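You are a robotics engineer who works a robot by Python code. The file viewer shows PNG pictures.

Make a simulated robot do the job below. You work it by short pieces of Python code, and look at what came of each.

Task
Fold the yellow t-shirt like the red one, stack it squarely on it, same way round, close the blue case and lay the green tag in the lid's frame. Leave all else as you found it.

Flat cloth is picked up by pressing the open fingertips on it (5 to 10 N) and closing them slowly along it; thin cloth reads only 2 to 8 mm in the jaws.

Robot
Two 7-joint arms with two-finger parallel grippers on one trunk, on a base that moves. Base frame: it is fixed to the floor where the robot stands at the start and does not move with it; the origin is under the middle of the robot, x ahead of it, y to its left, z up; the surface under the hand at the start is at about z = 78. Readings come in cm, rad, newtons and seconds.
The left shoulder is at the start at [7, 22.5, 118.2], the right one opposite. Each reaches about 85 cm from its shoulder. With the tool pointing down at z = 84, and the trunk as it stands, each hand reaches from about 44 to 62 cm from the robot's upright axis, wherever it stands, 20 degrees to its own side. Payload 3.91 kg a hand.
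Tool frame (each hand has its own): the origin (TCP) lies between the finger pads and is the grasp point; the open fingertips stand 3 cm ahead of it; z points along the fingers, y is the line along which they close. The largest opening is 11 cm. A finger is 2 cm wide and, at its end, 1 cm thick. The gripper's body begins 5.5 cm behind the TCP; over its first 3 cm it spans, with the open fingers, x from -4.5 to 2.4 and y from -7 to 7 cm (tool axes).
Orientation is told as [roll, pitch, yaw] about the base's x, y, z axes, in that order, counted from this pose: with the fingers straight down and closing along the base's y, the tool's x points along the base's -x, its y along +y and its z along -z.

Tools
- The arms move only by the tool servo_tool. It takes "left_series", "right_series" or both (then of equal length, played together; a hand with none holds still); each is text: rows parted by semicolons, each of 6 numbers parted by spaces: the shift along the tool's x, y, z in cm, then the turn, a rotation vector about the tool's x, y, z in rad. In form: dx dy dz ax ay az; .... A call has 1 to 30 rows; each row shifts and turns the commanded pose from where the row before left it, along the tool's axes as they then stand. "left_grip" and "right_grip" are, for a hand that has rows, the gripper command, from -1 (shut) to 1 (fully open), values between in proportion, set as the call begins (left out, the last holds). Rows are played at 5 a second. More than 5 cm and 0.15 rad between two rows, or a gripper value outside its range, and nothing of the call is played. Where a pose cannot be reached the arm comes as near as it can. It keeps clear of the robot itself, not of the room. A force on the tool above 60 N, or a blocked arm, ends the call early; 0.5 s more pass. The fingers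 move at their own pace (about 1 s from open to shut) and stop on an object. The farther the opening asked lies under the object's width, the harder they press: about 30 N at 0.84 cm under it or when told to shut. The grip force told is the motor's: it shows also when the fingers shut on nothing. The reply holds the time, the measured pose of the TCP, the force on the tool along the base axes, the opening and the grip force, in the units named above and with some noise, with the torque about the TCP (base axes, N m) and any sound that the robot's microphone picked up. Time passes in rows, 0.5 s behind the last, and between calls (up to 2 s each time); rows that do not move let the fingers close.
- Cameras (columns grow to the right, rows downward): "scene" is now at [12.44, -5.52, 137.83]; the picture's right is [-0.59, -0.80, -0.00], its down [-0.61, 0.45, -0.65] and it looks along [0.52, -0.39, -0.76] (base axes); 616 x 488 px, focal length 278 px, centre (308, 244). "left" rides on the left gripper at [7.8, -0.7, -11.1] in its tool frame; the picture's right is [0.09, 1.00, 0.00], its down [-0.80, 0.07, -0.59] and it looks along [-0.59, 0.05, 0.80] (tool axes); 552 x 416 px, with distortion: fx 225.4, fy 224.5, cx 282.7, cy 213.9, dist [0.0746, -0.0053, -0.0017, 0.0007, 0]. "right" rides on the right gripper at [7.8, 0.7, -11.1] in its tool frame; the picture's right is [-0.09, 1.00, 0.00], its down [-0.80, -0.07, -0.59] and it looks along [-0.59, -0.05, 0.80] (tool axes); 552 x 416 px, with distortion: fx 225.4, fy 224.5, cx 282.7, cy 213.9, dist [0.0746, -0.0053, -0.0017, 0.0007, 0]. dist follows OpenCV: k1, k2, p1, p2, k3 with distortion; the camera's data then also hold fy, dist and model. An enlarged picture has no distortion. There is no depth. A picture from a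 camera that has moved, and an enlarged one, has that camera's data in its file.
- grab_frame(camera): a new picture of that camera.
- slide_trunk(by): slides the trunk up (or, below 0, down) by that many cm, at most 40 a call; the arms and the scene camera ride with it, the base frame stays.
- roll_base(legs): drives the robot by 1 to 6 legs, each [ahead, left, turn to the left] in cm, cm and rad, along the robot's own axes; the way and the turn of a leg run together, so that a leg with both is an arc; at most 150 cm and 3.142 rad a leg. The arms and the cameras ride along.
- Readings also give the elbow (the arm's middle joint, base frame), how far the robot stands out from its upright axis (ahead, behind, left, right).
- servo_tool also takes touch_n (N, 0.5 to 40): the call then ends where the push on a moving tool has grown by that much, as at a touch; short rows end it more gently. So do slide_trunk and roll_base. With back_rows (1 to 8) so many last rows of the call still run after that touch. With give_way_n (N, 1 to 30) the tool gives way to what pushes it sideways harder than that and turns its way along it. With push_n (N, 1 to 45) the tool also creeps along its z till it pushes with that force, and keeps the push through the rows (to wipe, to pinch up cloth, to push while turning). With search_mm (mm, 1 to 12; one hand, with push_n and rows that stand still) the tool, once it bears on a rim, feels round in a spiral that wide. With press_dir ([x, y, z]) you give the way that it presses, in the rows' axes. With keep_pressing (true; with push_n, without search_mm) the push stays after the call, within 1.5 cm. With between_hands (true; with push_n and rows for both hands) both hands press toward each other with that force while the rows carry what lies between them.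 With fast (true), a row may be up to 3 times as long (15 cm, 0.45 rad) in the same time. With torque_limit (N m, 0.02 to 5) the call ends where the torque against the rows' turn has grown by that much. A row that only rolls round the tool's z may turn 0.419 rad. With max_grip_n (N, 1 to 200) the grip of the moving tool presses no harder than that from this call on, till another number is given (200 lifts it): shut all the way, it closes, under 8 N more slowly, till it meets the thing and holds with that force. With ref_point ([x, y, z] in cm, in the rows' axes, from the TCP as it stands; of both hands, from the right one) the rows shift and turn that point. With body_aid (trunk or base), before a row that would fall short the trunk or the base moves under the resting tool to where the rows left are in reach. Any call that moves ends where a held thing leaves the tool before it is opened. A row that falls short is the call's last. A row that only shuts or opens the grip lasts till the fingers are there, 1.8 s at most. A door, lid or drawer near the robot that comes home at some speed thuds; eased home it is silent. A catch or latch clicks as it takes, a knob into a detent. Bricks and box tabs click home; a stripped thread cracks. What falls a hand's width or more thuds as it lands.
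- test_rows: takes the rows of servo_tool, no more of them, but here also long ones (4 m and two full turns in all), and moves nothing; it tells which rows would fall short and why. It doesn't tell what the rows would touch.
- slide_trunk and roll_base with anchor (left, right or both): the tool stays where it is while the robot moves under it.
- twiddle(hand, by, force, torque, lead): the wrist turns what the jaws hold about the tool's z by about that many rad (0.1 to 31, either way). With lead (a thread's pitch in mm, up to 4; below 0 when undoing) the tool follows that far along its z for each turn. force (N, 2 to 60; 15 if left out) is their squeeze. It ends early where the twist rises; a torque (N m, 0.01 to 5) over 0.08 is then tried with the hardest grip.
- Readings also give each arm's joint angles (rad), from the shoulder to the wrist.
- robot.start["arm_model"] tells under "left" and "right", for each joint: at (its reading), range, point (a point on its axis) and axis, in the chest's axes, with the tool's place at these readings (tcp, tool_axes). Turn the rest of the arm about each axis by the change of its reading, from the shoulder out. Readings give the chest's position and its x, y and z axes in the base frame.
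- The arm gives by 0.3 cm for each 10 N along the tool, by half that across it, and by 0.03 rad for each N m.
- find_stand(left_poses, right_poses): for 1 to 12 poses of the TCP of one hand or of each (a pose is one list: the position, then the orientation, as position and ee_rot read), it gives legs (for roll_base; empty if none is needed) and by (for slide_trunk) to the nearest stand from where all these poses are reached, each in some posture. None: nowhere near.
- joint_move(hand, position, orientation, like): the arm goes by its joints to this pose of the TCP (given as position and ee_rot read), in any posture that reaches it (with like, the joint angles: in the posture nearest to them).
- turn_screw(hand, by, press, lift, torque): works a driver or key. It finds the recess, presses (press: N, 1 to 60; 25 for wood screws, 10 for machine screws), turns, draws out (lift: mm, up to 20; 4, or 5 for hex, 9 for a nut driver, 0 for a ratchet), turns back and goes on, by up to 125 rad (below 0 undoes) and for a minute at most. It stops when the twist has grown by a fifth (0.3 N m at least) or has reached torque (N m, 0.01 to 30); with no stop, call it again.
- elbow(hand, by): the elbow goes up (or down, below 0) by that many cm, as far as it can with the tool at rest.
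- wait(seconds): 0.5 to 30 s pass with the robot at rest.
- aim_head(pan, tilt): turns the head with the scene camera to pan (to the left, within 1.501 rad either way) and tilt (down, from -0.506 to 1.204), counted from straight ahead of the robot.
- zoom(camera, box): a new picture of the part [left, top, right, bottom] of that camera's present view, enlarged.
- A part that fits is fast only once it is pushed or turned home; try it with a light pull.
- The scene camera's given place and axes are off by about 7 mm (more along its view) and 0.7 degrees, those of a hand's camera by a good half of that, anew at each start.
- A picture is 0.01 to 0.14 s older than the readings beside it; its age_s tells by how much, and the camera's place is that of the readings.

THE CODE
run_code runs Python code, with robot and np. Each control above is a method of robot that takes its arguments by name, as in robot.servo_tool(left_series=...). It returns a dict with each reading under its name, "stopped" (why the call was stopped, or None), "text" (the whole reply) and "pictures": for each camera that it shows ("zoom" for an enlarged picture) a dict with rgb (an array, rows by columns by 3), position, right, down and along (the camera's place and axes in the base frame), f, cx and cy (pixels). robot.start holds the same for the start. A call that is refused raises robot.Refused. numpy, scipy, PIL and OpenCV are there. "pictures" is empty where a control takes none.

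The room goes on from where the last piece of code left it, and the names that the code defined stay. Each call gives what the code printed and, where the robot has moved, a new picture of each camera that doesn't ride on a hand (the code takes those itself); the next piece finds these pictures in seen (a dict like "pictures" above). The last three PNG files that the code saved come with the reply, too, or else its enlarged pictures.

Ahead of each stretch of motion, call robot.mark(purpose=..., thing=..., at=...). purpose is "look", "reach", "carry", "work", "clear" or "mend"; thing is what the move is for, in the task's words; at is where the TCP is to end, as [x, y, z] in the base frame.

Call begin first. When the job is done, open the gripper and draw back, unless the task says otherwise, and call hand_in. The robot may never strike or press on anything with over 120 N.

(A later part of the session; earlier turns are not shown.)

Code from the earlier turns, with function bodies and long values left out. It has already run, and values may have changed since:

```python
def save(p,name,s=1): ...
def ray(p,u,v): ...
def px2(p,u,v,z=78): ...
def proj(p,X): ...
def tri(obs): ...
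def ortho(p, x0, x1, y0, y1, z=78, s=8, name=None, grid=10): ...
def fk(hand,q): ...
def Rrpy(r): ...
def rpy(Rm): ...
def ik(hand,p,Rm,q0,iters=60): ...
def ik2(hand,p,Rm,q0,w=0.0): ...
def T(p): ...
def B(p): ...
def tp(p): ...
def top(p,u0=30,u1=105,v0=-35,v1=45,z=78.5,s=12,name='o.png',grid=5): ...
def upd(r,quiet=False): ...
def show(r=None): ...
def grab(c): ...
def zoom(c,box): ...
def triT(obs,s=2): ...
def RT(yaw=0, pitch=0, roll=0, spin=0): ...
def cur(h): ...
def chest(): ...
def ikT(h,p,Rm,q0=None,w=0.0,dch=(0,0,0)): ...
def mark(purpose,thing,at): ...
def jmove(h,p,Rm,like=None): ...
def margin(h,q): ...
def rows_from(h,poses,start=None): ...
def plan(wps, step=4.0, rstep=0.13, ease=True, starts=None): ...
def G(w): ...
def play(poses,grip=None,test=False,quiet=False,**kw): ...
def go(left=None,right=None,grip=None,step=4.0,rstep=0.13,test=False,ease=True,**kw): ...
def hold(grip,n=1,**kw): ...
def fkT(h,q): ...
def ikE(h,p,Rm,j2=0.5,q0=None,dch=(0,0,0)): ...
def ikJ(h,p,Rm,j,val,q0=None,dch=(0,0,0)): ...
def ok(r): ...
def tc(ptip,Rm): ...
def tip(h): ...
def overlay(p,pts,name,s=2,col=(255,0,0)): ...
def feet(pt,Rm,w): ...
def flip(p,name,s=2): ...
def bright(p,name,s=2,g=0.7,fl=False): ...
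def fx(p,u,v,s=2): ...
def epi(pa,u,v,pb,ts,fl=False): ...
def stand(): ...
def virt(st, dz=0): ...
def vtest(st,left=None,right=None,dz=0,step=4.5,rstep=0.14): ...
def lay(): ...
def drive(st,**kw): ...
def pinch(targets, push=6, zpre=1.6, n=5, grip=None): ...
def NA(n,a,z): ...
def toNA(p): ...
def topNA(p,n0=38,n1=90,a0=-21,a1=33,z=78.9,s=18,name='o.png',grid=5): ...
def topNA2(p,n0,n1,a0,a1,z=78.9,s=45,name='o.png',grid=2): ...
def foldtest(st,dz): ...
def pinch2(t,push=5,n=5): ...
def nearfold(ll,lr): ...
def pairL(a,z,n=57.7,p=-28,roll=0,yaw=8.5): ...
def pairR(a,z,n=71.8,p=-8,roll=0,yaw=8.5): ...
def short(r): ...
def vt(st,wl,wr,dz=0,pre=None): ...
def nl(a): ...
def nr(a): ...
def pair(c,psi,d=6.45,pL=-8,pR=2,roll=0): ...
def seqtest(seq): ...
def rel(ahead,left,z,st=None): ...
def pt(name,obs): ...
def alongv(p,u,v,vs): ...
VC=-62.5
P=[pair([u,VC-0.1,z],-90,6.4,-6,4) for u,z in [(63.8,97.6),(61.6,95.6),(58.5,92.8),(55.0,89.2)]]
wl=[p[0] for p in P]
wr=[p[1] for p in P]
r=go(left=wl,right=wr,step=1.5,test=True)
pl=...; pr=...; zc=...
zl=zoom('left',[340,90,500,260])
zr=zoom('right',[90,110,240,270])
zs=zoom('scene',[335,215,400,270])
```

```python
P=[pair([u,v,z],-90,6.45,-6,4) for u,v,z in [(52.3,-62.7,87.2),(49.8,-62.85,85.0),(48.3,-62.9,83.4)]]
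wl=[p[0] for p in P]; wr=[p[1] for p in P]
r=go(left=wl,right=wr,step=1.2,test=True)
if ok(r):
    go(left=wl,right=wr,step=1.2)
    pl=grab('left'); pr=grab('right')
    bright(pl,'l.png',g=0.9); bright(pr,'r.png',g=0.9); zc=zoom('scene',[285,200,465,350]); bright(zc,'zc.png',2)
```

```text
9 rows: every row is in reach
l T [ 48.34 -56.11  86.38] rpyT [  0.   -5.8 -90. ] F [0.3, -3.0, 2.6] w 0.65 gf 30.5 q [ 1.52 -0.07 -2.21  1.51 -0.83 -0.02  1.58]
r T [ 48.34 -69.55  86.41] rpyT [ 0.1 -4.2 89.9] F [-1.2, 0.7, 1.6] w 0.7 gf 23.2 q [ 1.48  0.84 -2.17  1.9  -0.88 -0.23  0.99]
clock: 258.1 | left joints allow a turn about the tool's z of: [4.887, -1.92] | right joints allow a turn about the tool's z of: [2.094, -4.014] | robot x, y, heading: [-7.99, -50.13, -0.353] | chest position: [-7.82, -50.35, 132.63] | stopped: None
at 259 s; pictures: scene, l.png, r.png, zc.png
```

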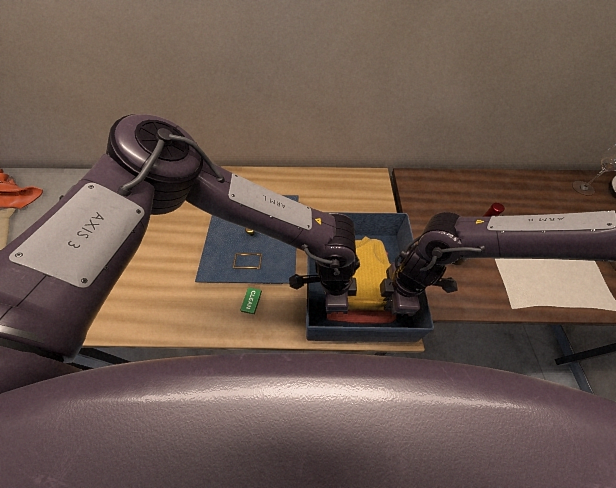

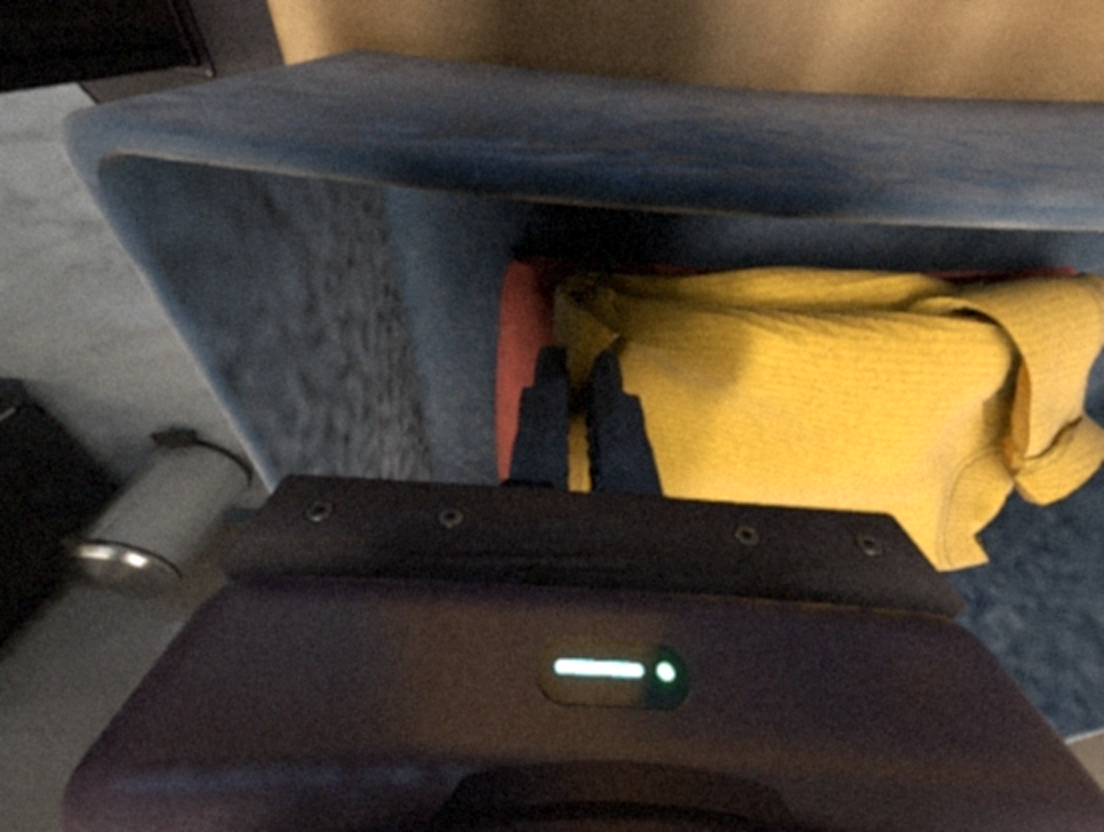

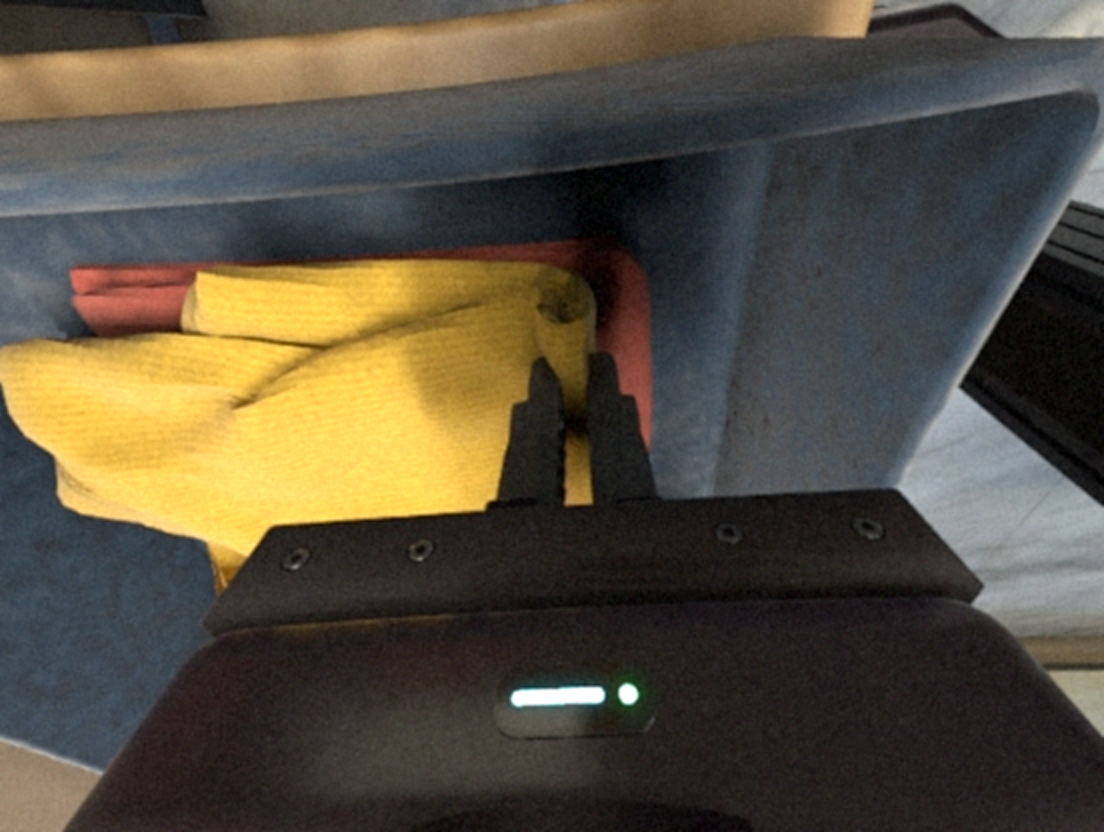

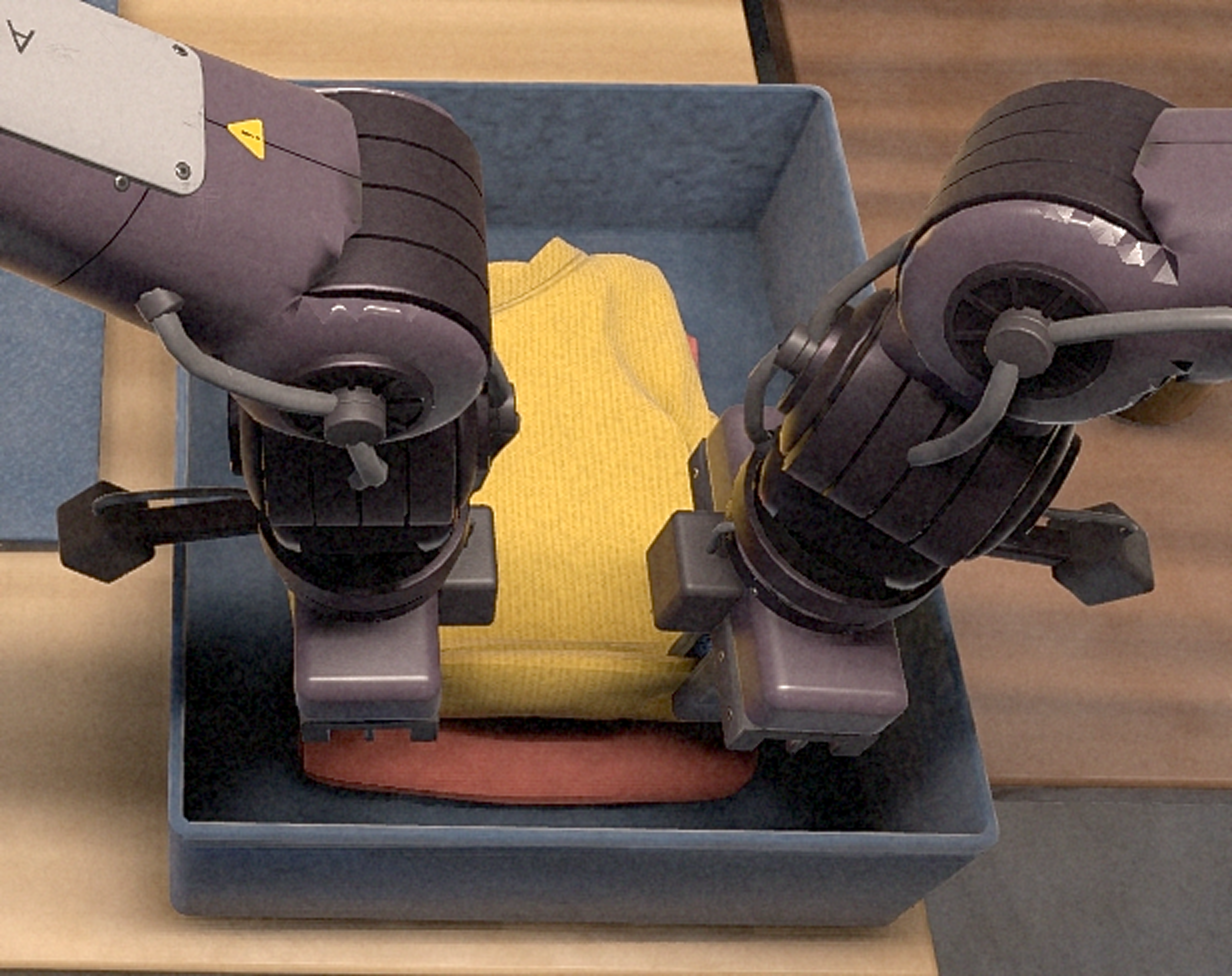

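```python
pt('r collar',[(pl,988,563),(pr,62,503),(zc,558,237)])
pt('r shoulder',[(pr,3,350),(zc,660,270)])
pt('hem R',[(pr,198,272),(zc,718,418)])
top(pl,40,78,-80,-45,81.8,24,'tl.png'); top(pr,40,78,-80,-45,81.8,24,'tr.png')
zl=zoom('left',[430,120,552,300]); bright(zl,'zl.png',2,g=1.0)
```

```text
r collar [ 68.91 -65.33  84.34] [0.11, 0.21, 0.29]
r shoulder [ 69.03 -70.57  81.56] [0.24, 0.24]
hem R [ 61.89 -72.52  80.26] [0.4, 0.4]
at 259 s; pictures: tl.png, tr.png, zl.png
```

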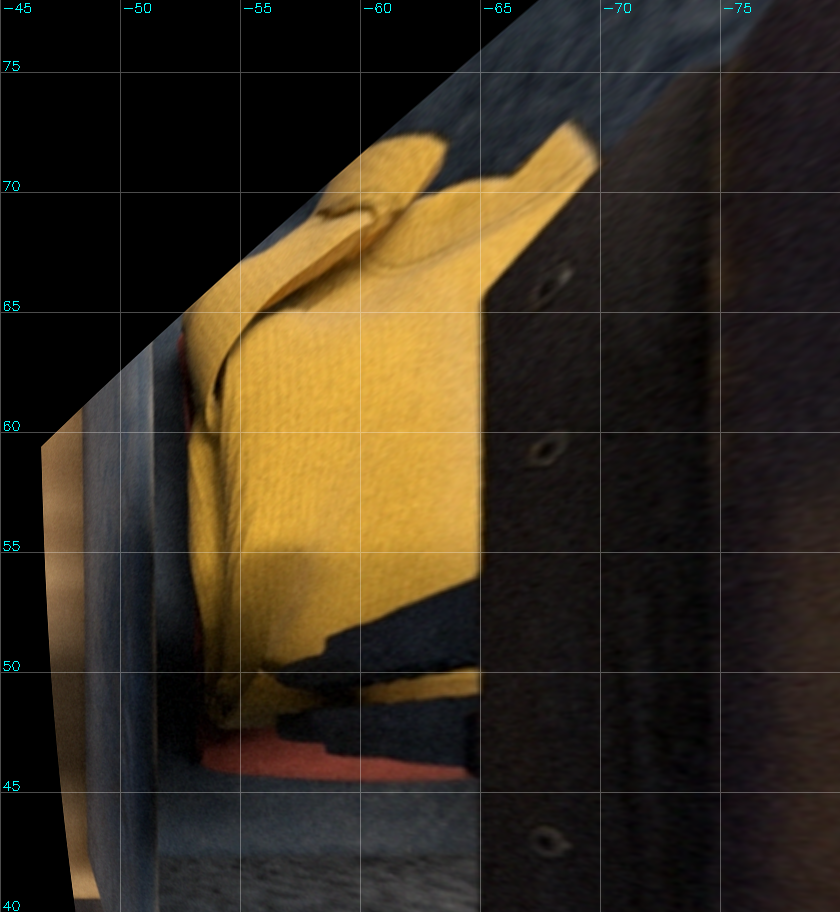

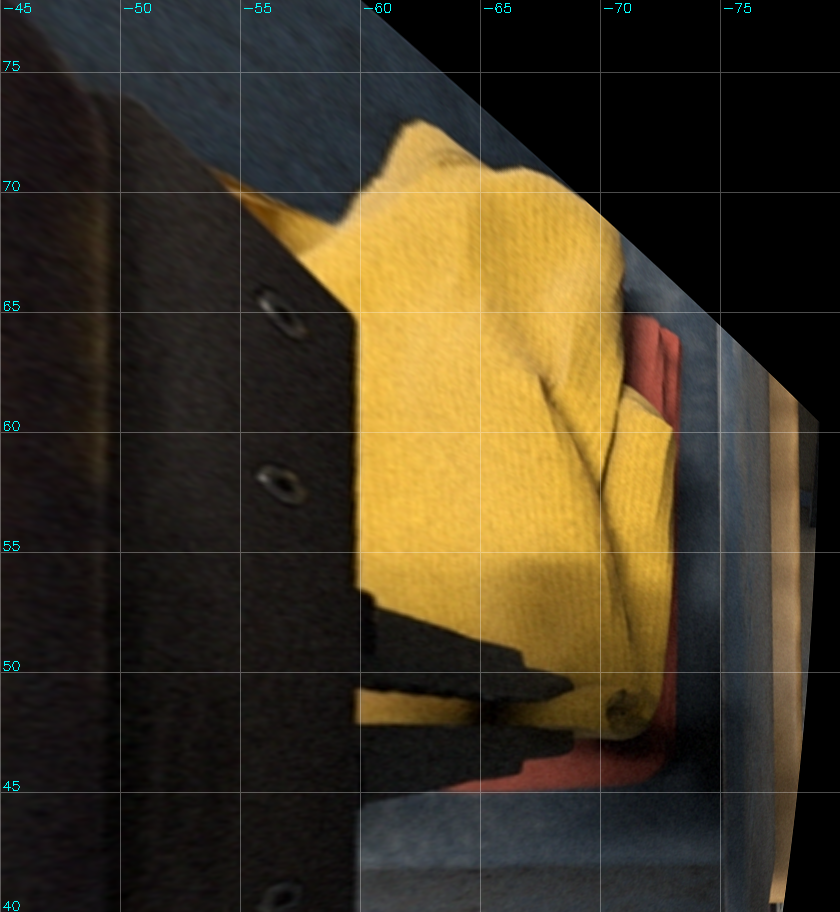

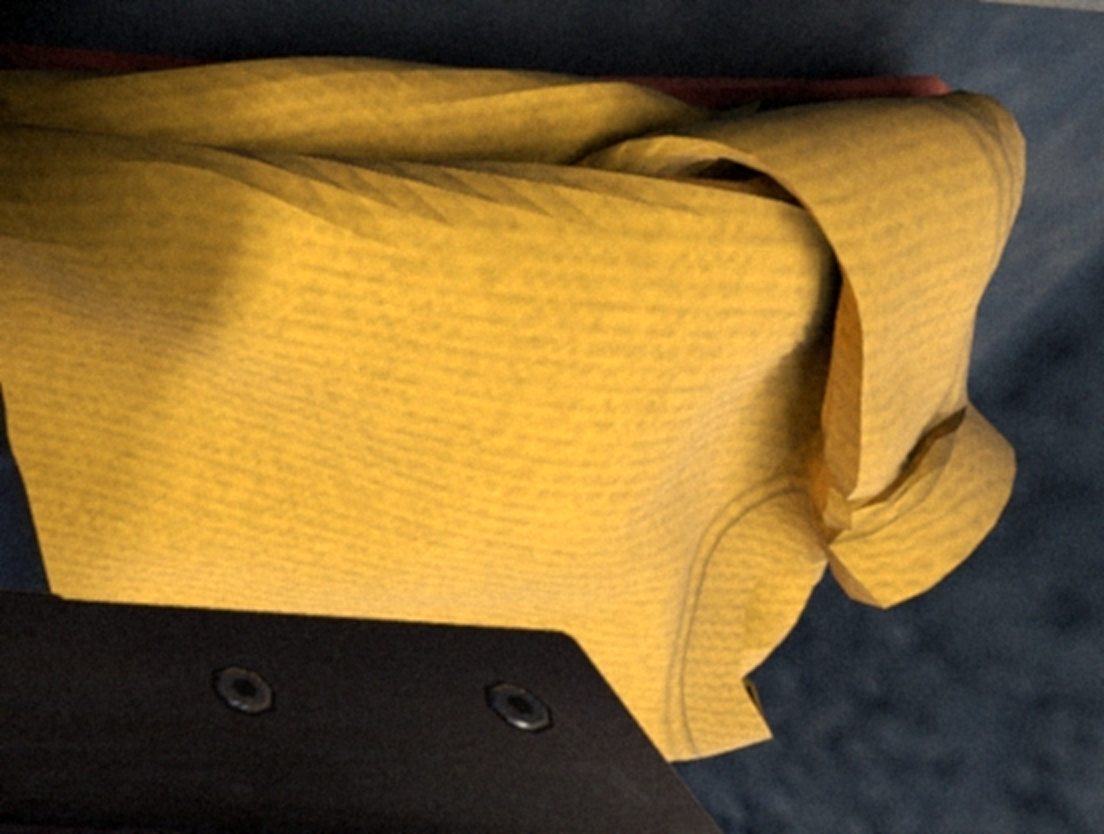

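```python
P=[pair([47.7,-62.9,83.0],-90,6.45,-6,4)]
P2=[pair([u,-62.9,z],-90,6.45,-6,4) for u,z in [(46.8,82.7),(46.0,82.7),(45.9,84.2),(46.5,88),(48,94)]]
r=go(left=[p[0] for p in P+P2],right=[p[1] for p in P+P2],step=1.5,test=True)
if ok(r):
    go(left=[P[0][0]],right=[P[0][1]],step=1.0,quiet=True)
    mark('clear','yellow t-shirt',P2[-1][0][0])
    hold({'left':1.7,'right':1.7},1)
    go(left=[p[0] for p in P2],right=[p[1] for p in P2],step=1.5)
    pl=grab('left'); pr=grab('right')
    bright(pl,'l.png',g=0.9); bright(pr,'r.png',g=0.9); zc=zoom('scene',[285,200,465,350]); bright(zc,'zc.png',2)
```

```text
11 rows: every row is in reach
l T [ 47.7  -56.21  85.93] rpyT [ -0.1  -5.7 -90. ] F [-0.5, -1.6, 1.2] w 1.66 gf 0.1 q [ 1.5  -0.08 -2.21  1.52 -0.83 -0.04  1.59]
r T [ 47.78 -69.54  85.99] rpyT [ 0.2 -3.9 90. ] F [-1.0, 0.4, 1.2] w 1.72 gf 0.0 q [ 1.46  0.84 -2.18  1.9  -0.87 -0.24  0.99]
clock: 260.9 | left joints allow a turn about the tool's z of: [4.887, -1.92] | right joints allow a turn about the tool's z of: [2.094, -4.014] | robot x, y, heading: [-7.99, -50.13, -0.353] | chest position: [-7.82, -50.34, 132.62] | stopped: None
l T [ 47.97 -56.03  96.98] rpyT [  0.4  -6.2 -90.1] F [-1.1, -2.0, 0.6] w 1.66 gf 0.2 q [ 1.74  0.02 -2.04  1.75 -0.97  0.07  1.7 ]
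r T [ 47.87 -69.59  96.96] rpyT [-0.2 -4.  90. ] F [-1.2, 1.2, 1.0] w 1.72 gf 0.0 q [ 1.72  0.97 -2.08  2.14 -1.13 -0.11  1.13]
clock: 263.4 | left joints allow a turn about the tool's z of: [2.793, -1.396] | right joints allow a turn about the tool's z of: [1.92, -4.189] | robot x, y, heading: [-7.99, -50.13, -0.353] | chest position: [-7.82, -50.33, 132.31] | stopped: None
at 264 s; pictures: scene, l.png, r.png, zc.png
```

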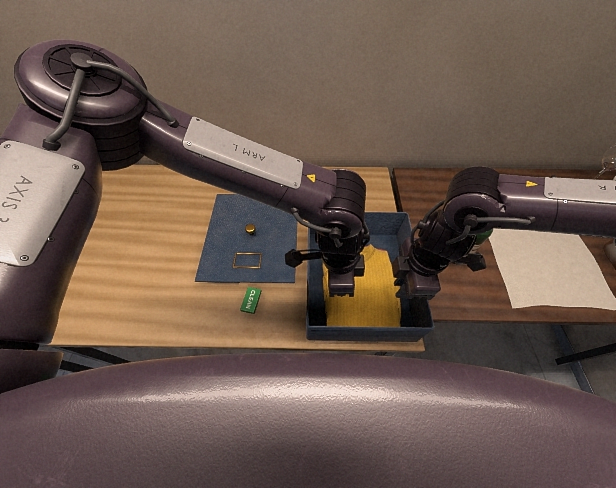

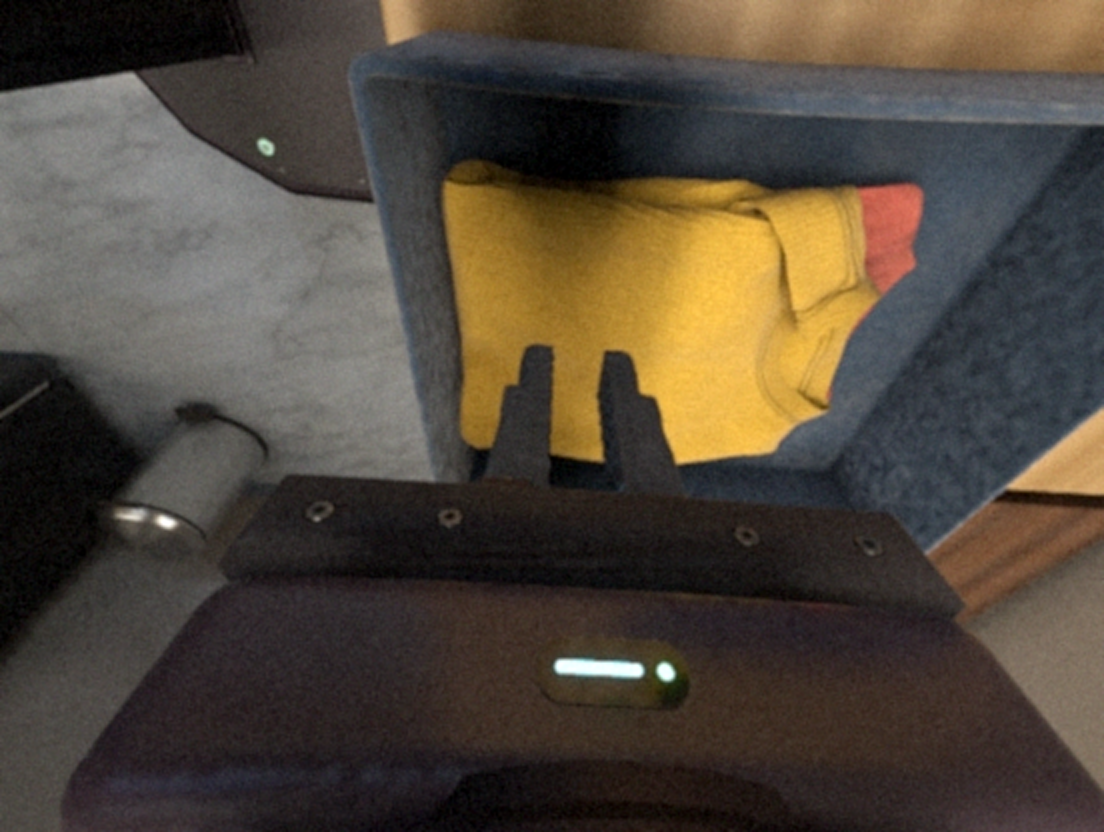

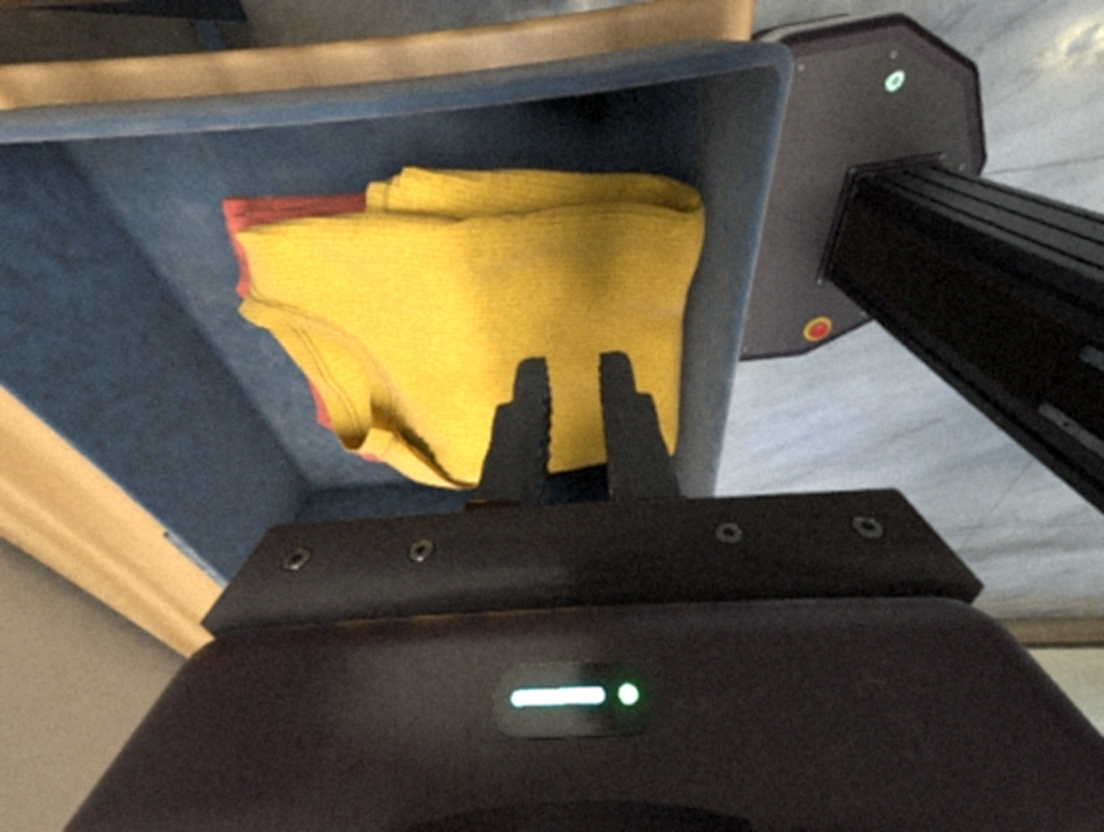

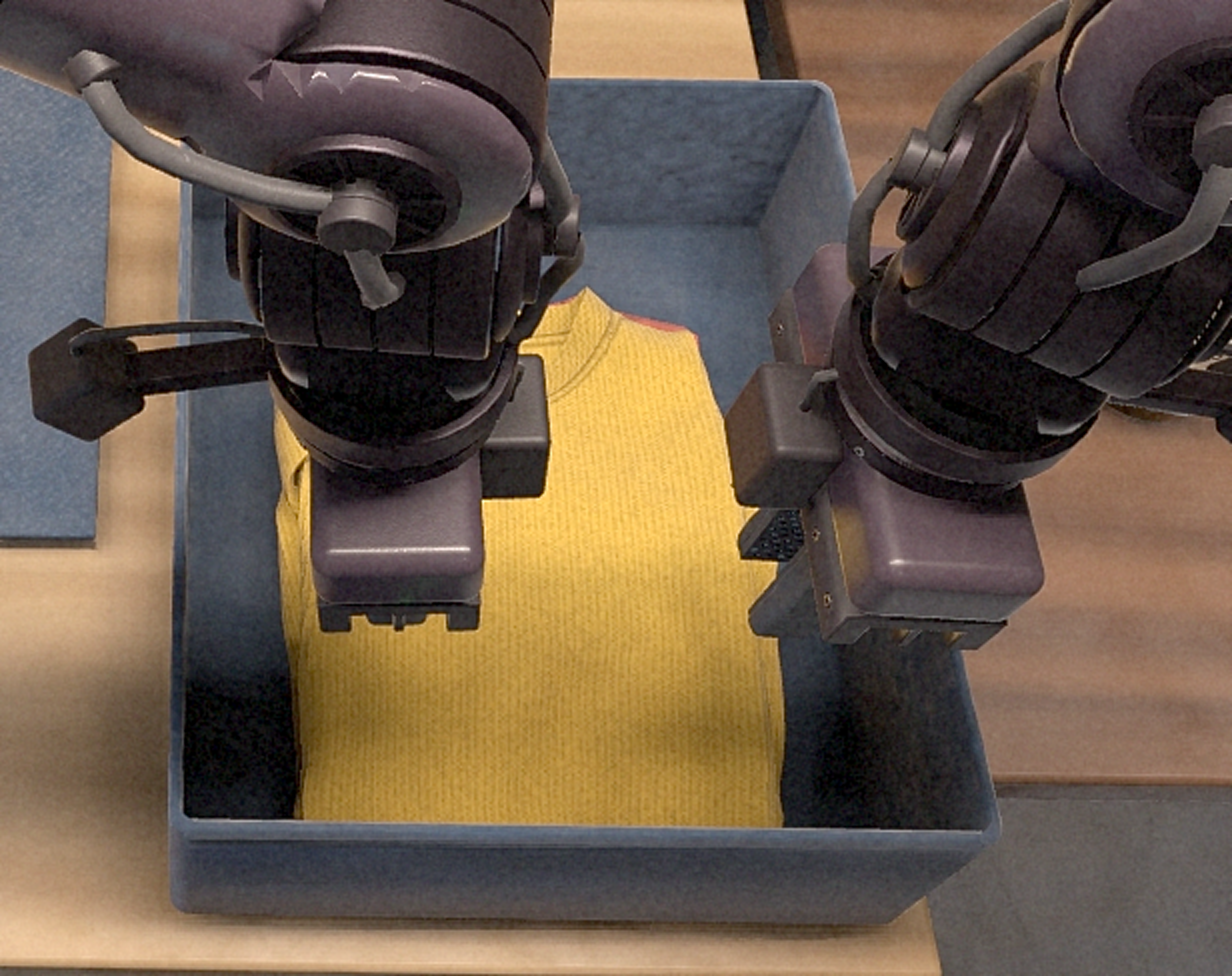

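```python
top(pl,38,76,-80,-45,81.3,24,'tl.png'); top(pr,38,76,-80,-45,81.3,24,'tr.png')
pt('fold L',[(pl,445,180),(pr,677,452)]); pt('fold R',[(pl,465,442),(pr,703,208)])
pt('r collar',[(pl,828,411),(pr,240,310),(zc,587,289)]); pt('r shoulder',[(pr,238,234),(zc,692,330),(pl,777,453)])
zl=zoom('left',[340,70,490,240]); bright(zl,'zl.png',2,g=1.0)
```

```text
fold L [ 41.33 -53.92  82.69] [0.48, 0.48]
fold R [ 41.38 -71.1   83.37] [0.32, 0.32]
r collar [ 67.75 -67.09  81.81] [0.07, 0.13, 0.08]
r shoulder [ 65.48 -71.33  82.09] [0.36, 0.17, 0.3]
at 264 s; pictures: tl.png, tr.png, zl.png
```

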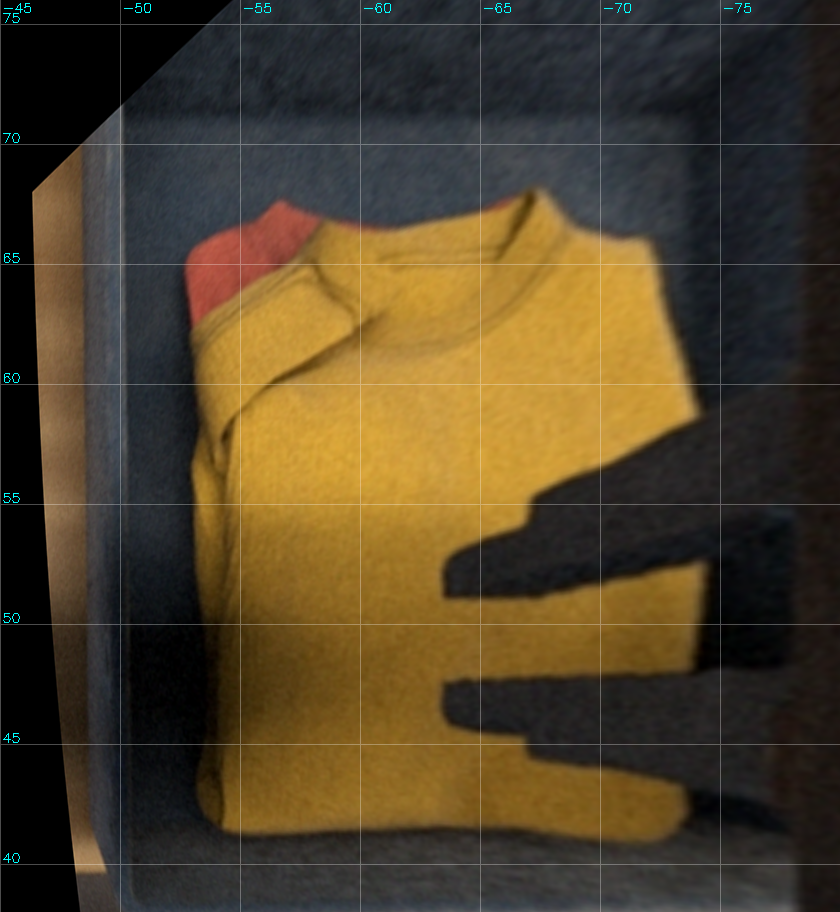

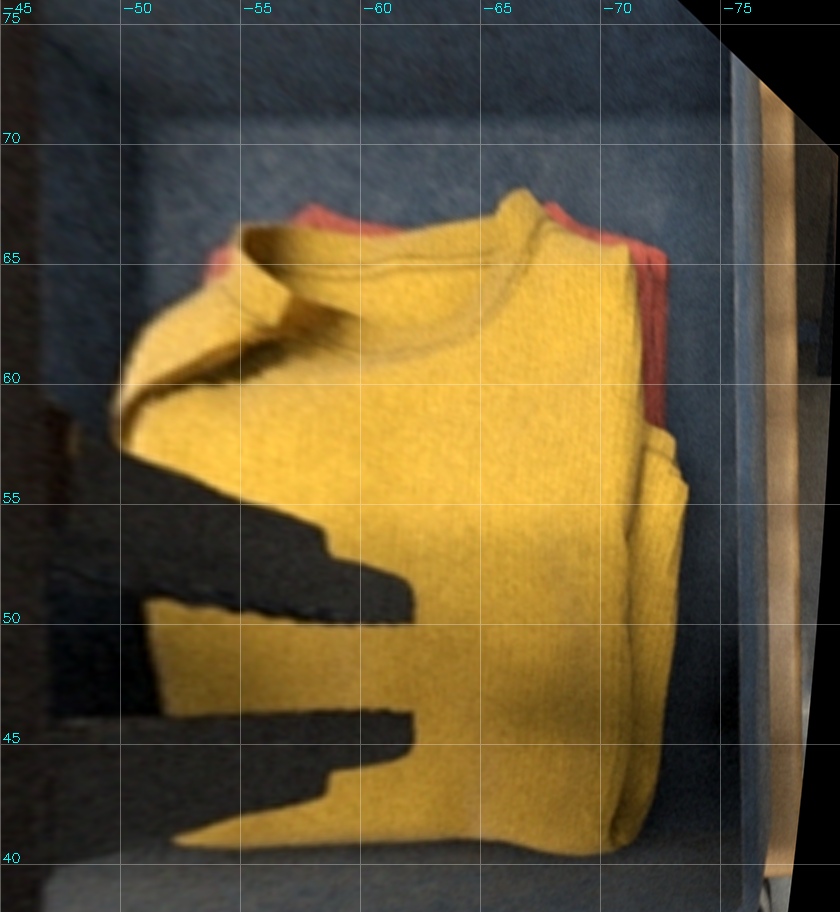

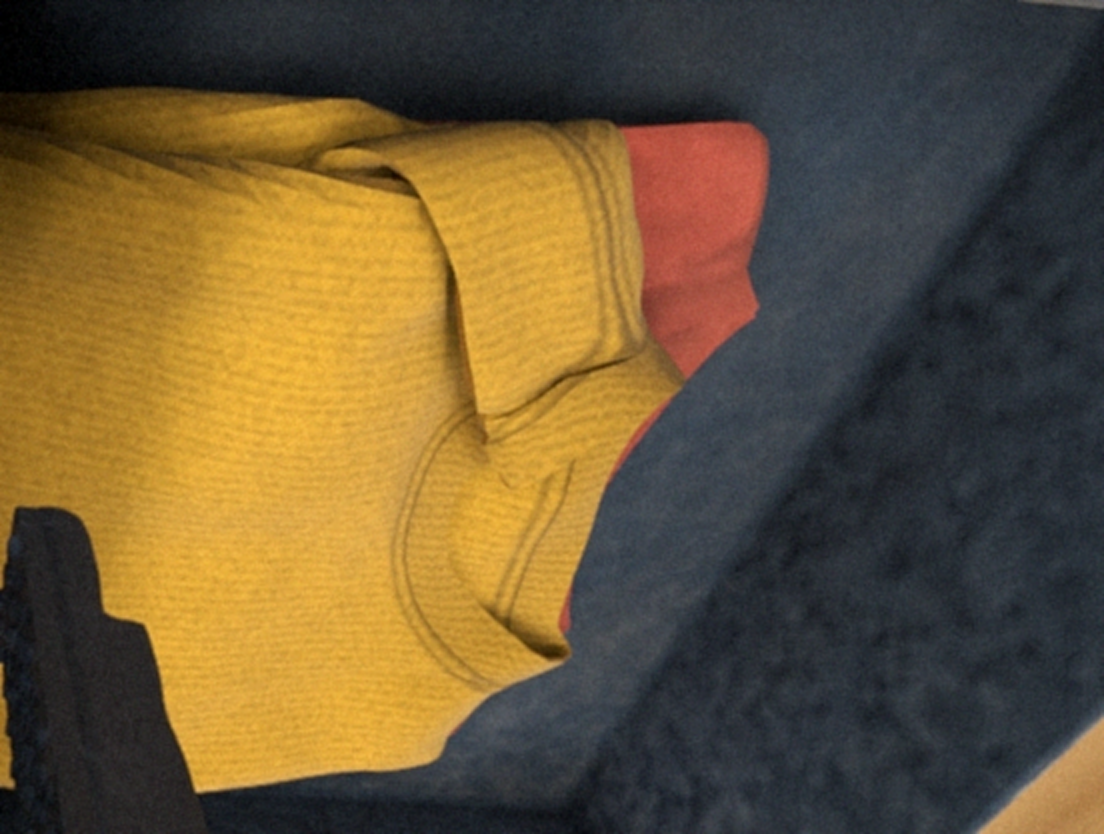

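```python
print({k:(v if k!='rgb' else v.shape) for k,v in pl.items()})
zl=zoom('left',[160,10,260,110]); bright(zl,'zl.png',2,g=0.6); zr=zoom('right',[320,5,420,105]); bright(zr,'zr.png',2,g=0.6)
```

```text
{'position': array([ 26.96, -60.87, 107.18]), 'right': array([ 0.96, -0.28, -0.  ]), 'down': array([-0.2 , -0.71,  0.68]), 'along': array([-0.19, -0.65, -0.74]), 'f': 225.4, 'cx': 282.7, 'cy': 213.9, 'fy': 224.5, 'dist': array([ 0.07, -0.01, -0.  ,  0.  ,  0.  ]), 'model': 'radial', 'age_s': 0.022, 'rgb': (416, 552, 3)}
at 264 s; pictures: zl.png, zr.png
```

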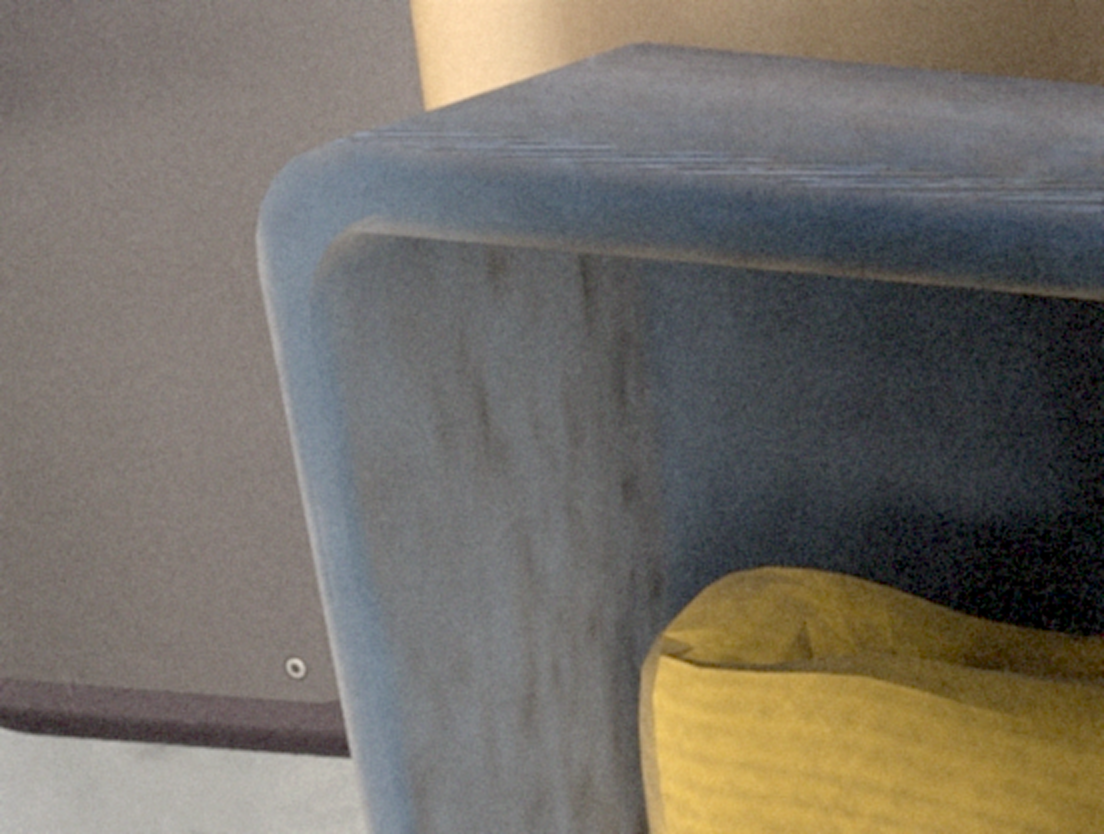

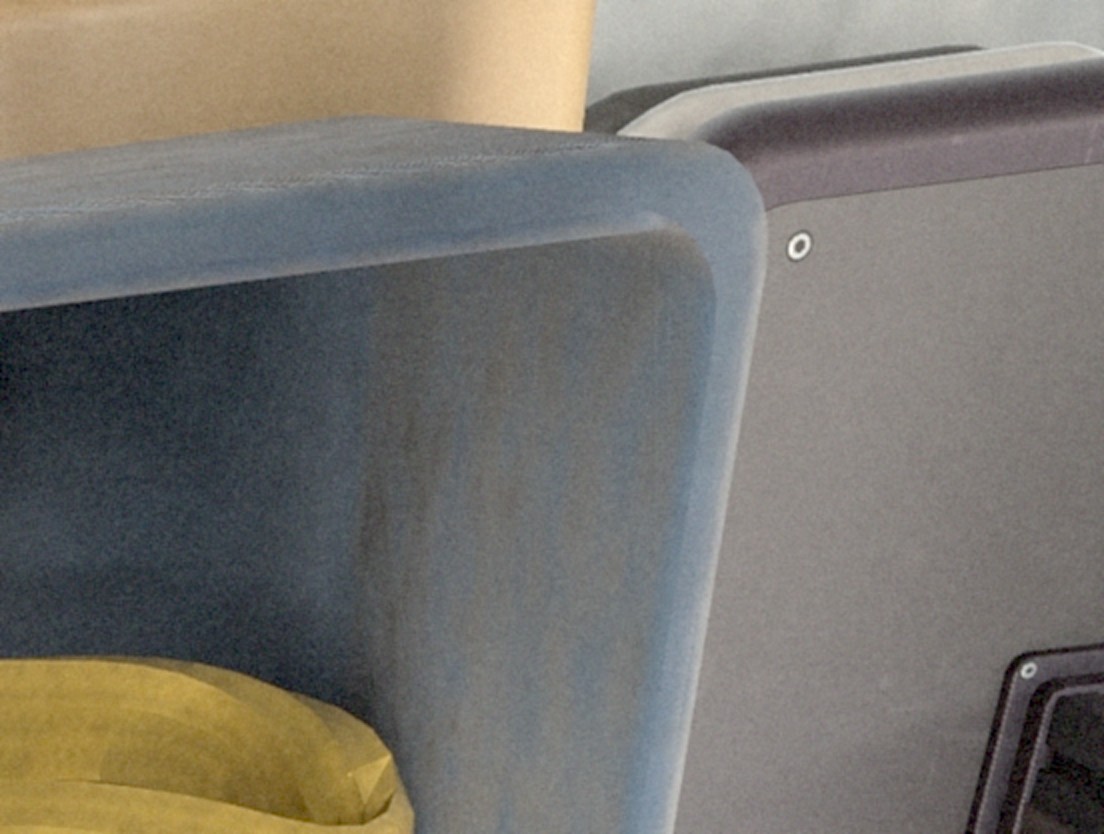

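```python
def moved(p,h,pT,rpy):
    # the same camera at an earlier tool pose
    p0,R0_=cur(h); R1=RT(rpy[2],rpy[1],rpy[0]); q=dict(p); M=R1@R0_.T
    q['position']=B(np.array(pT)+M@(T(p['position'])-p0))
    for k in ('right','down','along'): q[k]=B(M@T(p[k]))
    return q
print(np.abs(RT(-90.1,-6.2,0.4)-cur('left')[1]).max(), np.abs(RT(90,-4.0,-0.2)-cur('right')[1]).max())
plo=moved(pl,'left',[48.34,-56.11,86.38],[0,-5.8,-90]); pro=moved(pr,'right',[48.34,-69.55,86.41],[0.1,-4.2,89.9])
plh=moved(pl,'left',[64.64,-55.76,102.61],[0,-5.9,-89.8]); prh=moved(pr,'right',[64.6,-68.99,102.55],[0,-4.1,90.2])
pt('NL inner',[(zl,335,243),(plo,103,163)]); pt('NR inner',[(zr,697,245),(pro,1092,97)])
pt('NL inner +scene',[(zl,335,243),(plo,103,163),(zc,186,818),(prh,903,490)]); pt('NR inner +scene',[(zr,697,245),(pro,1092,97),(zc,990,829),(plh,252,484)])
print('base corners',T(px2(zl,635/2,44/2,78.3)),T(px2(zr,375/2,117/2,78.3)))
for (u,v) in [(345,400),(410,800)]:
    print([T(px2(zl,u/2,v/2,z)).round(2) for z in (89,89.5,90)])
for (u,v) in [(706,400),(640,800)]:
    print([T(px2(zr,u/2,v/2,z)).round(2) for z in (89,89.5,90)])
```

```text
0.00020918529601535174 0.0005080449966618564
NL inner [ 41.16 -49.6   89.16] [0.04, 0.04]
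NR inner [ 40.79 -76.49  89.16] [0.02, 0.02]
NL inner +scene [ 41.38 -49.47  89.8 ] [0.03, 0.25, 0.04, 0.23]
NR inner +scene [ 41.39 -76.57  89.52] [0.44, 0.21, 0.15, 0.54]
base corners [ 41.2  -48.97  78.3 ] [ 40.86 -76.97  78.3 ]
[array([ 40.98, -50.56,  89.  ]), array([ 41.15, -50.47,  89.5 ]), array([ 41.31, -50.37,  90.  ])]
[array([ 40.98, -53.47,  89.  ]), array([ 41.15, -53.3 ,  89.5 ]), array([ 41.31, -53.12,  90.  ])]
[array([ 40.49, -75.48,  89.  ]), array([ 40.67, -75.55,  89.5 ]), array([ 40.85, -75.62,  90.  ])]
[array([ 40.48, -72.62,  89.  ]), array([ 40.66, -72.76,  89.5 ]), array([ 40.84, -72.91,  90.  ])]
at 264 s; pictures: none, as the robot has not moved
```

```python
Rs=RT(-78,-3,0,0)
w1=[tc([54,-56.8,89],RT(-83,-4,0,0)),tc([57.0,-57.7,84],Rs),tc([57.6,-57.7,81.6],Rs)]
w2=[tc([60.3,-56.6,81.6],Rs),tc([62.6,-55.7,82.3],Rs),tc([64.6,-54.9,83.2],Rs),tc([67.0,-54.0,82.6],Rs),tc([68.2,-53.7,83.2],Rs),tc([68.0,-53.9,86],Rs),tc([62,-55,92],RT(-85,-4,0,0))]
r=go(left=w1+w2,step=2.5,test=True)
if ok(r):
    mark('mend','yellow t-shirt',w2[3][0])
    go(left=w1,grip={'left':0},step=3.0,max_grip_n=30)
    pl=grab('left'); bright(pl,'l0.png',g=0.9)
```

```text
17 rows: every row is in reach
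l T [ 57.49 -57.59  84.7 ] rpyT [ -0.3  -3.1 -77.9] F [-1.6, -0.7, 5.7] w 0.0 gf 23.5 q [ 1.38 -0.2  -2.13  1.   -0.97  0.12  1.48]
r T [ 47.83 -69.56  97.02] rpyT [-0.3 -3.9 90.1] F [0.0, 1.2, 0.4] w 1.72 gf 0.1 q [ 1.72  0.97 -2.08  2.14 -1.14 -0.11  1.13]
clock: 265.7 | left joints allow a turn about the tool's z of: [4.887, -2.618] | robot x, y, heading: [-7.99, -50.13, -0.353] | chest position: [-7.9, -50.31, 132.24] | stopped: None
at 266 s; pictures: scene, l0.png
```

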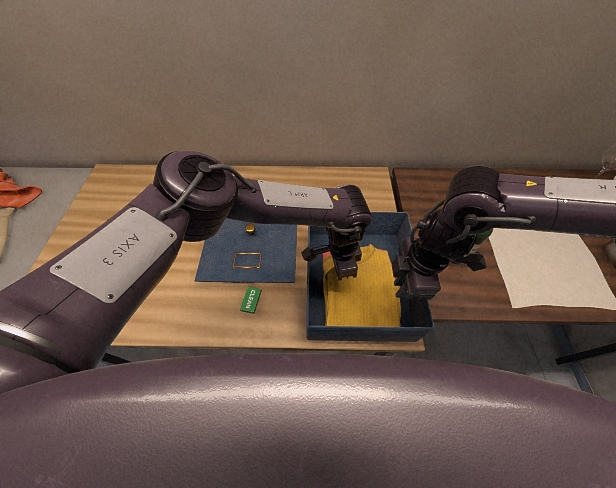

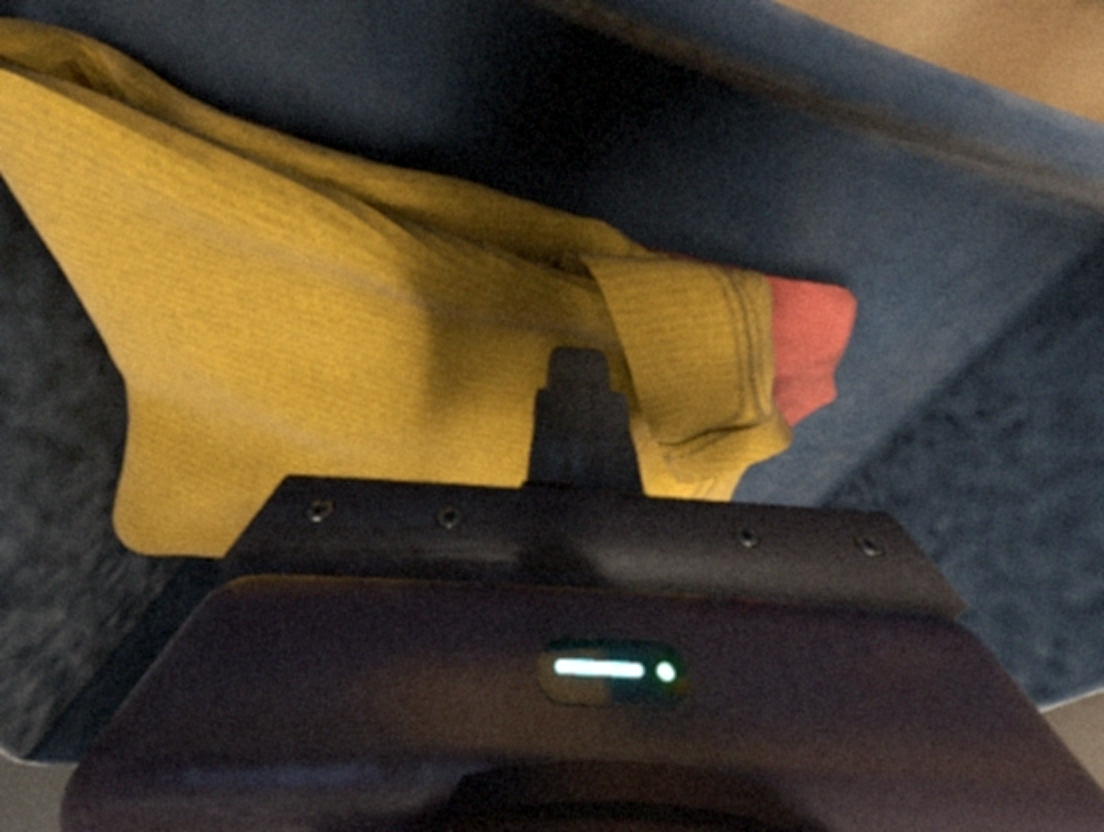

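```python
pr=grab('right'); zr=zoom('right',[110,130,270,270]); bright(zr,'zr.png',2,g=0.9); zl=zoom('left',[250,110,410,260]); bright(zl,'zl.png',2,g=0.9)
```

```text
at 266 s; pictures: zr.png, zl.png
```

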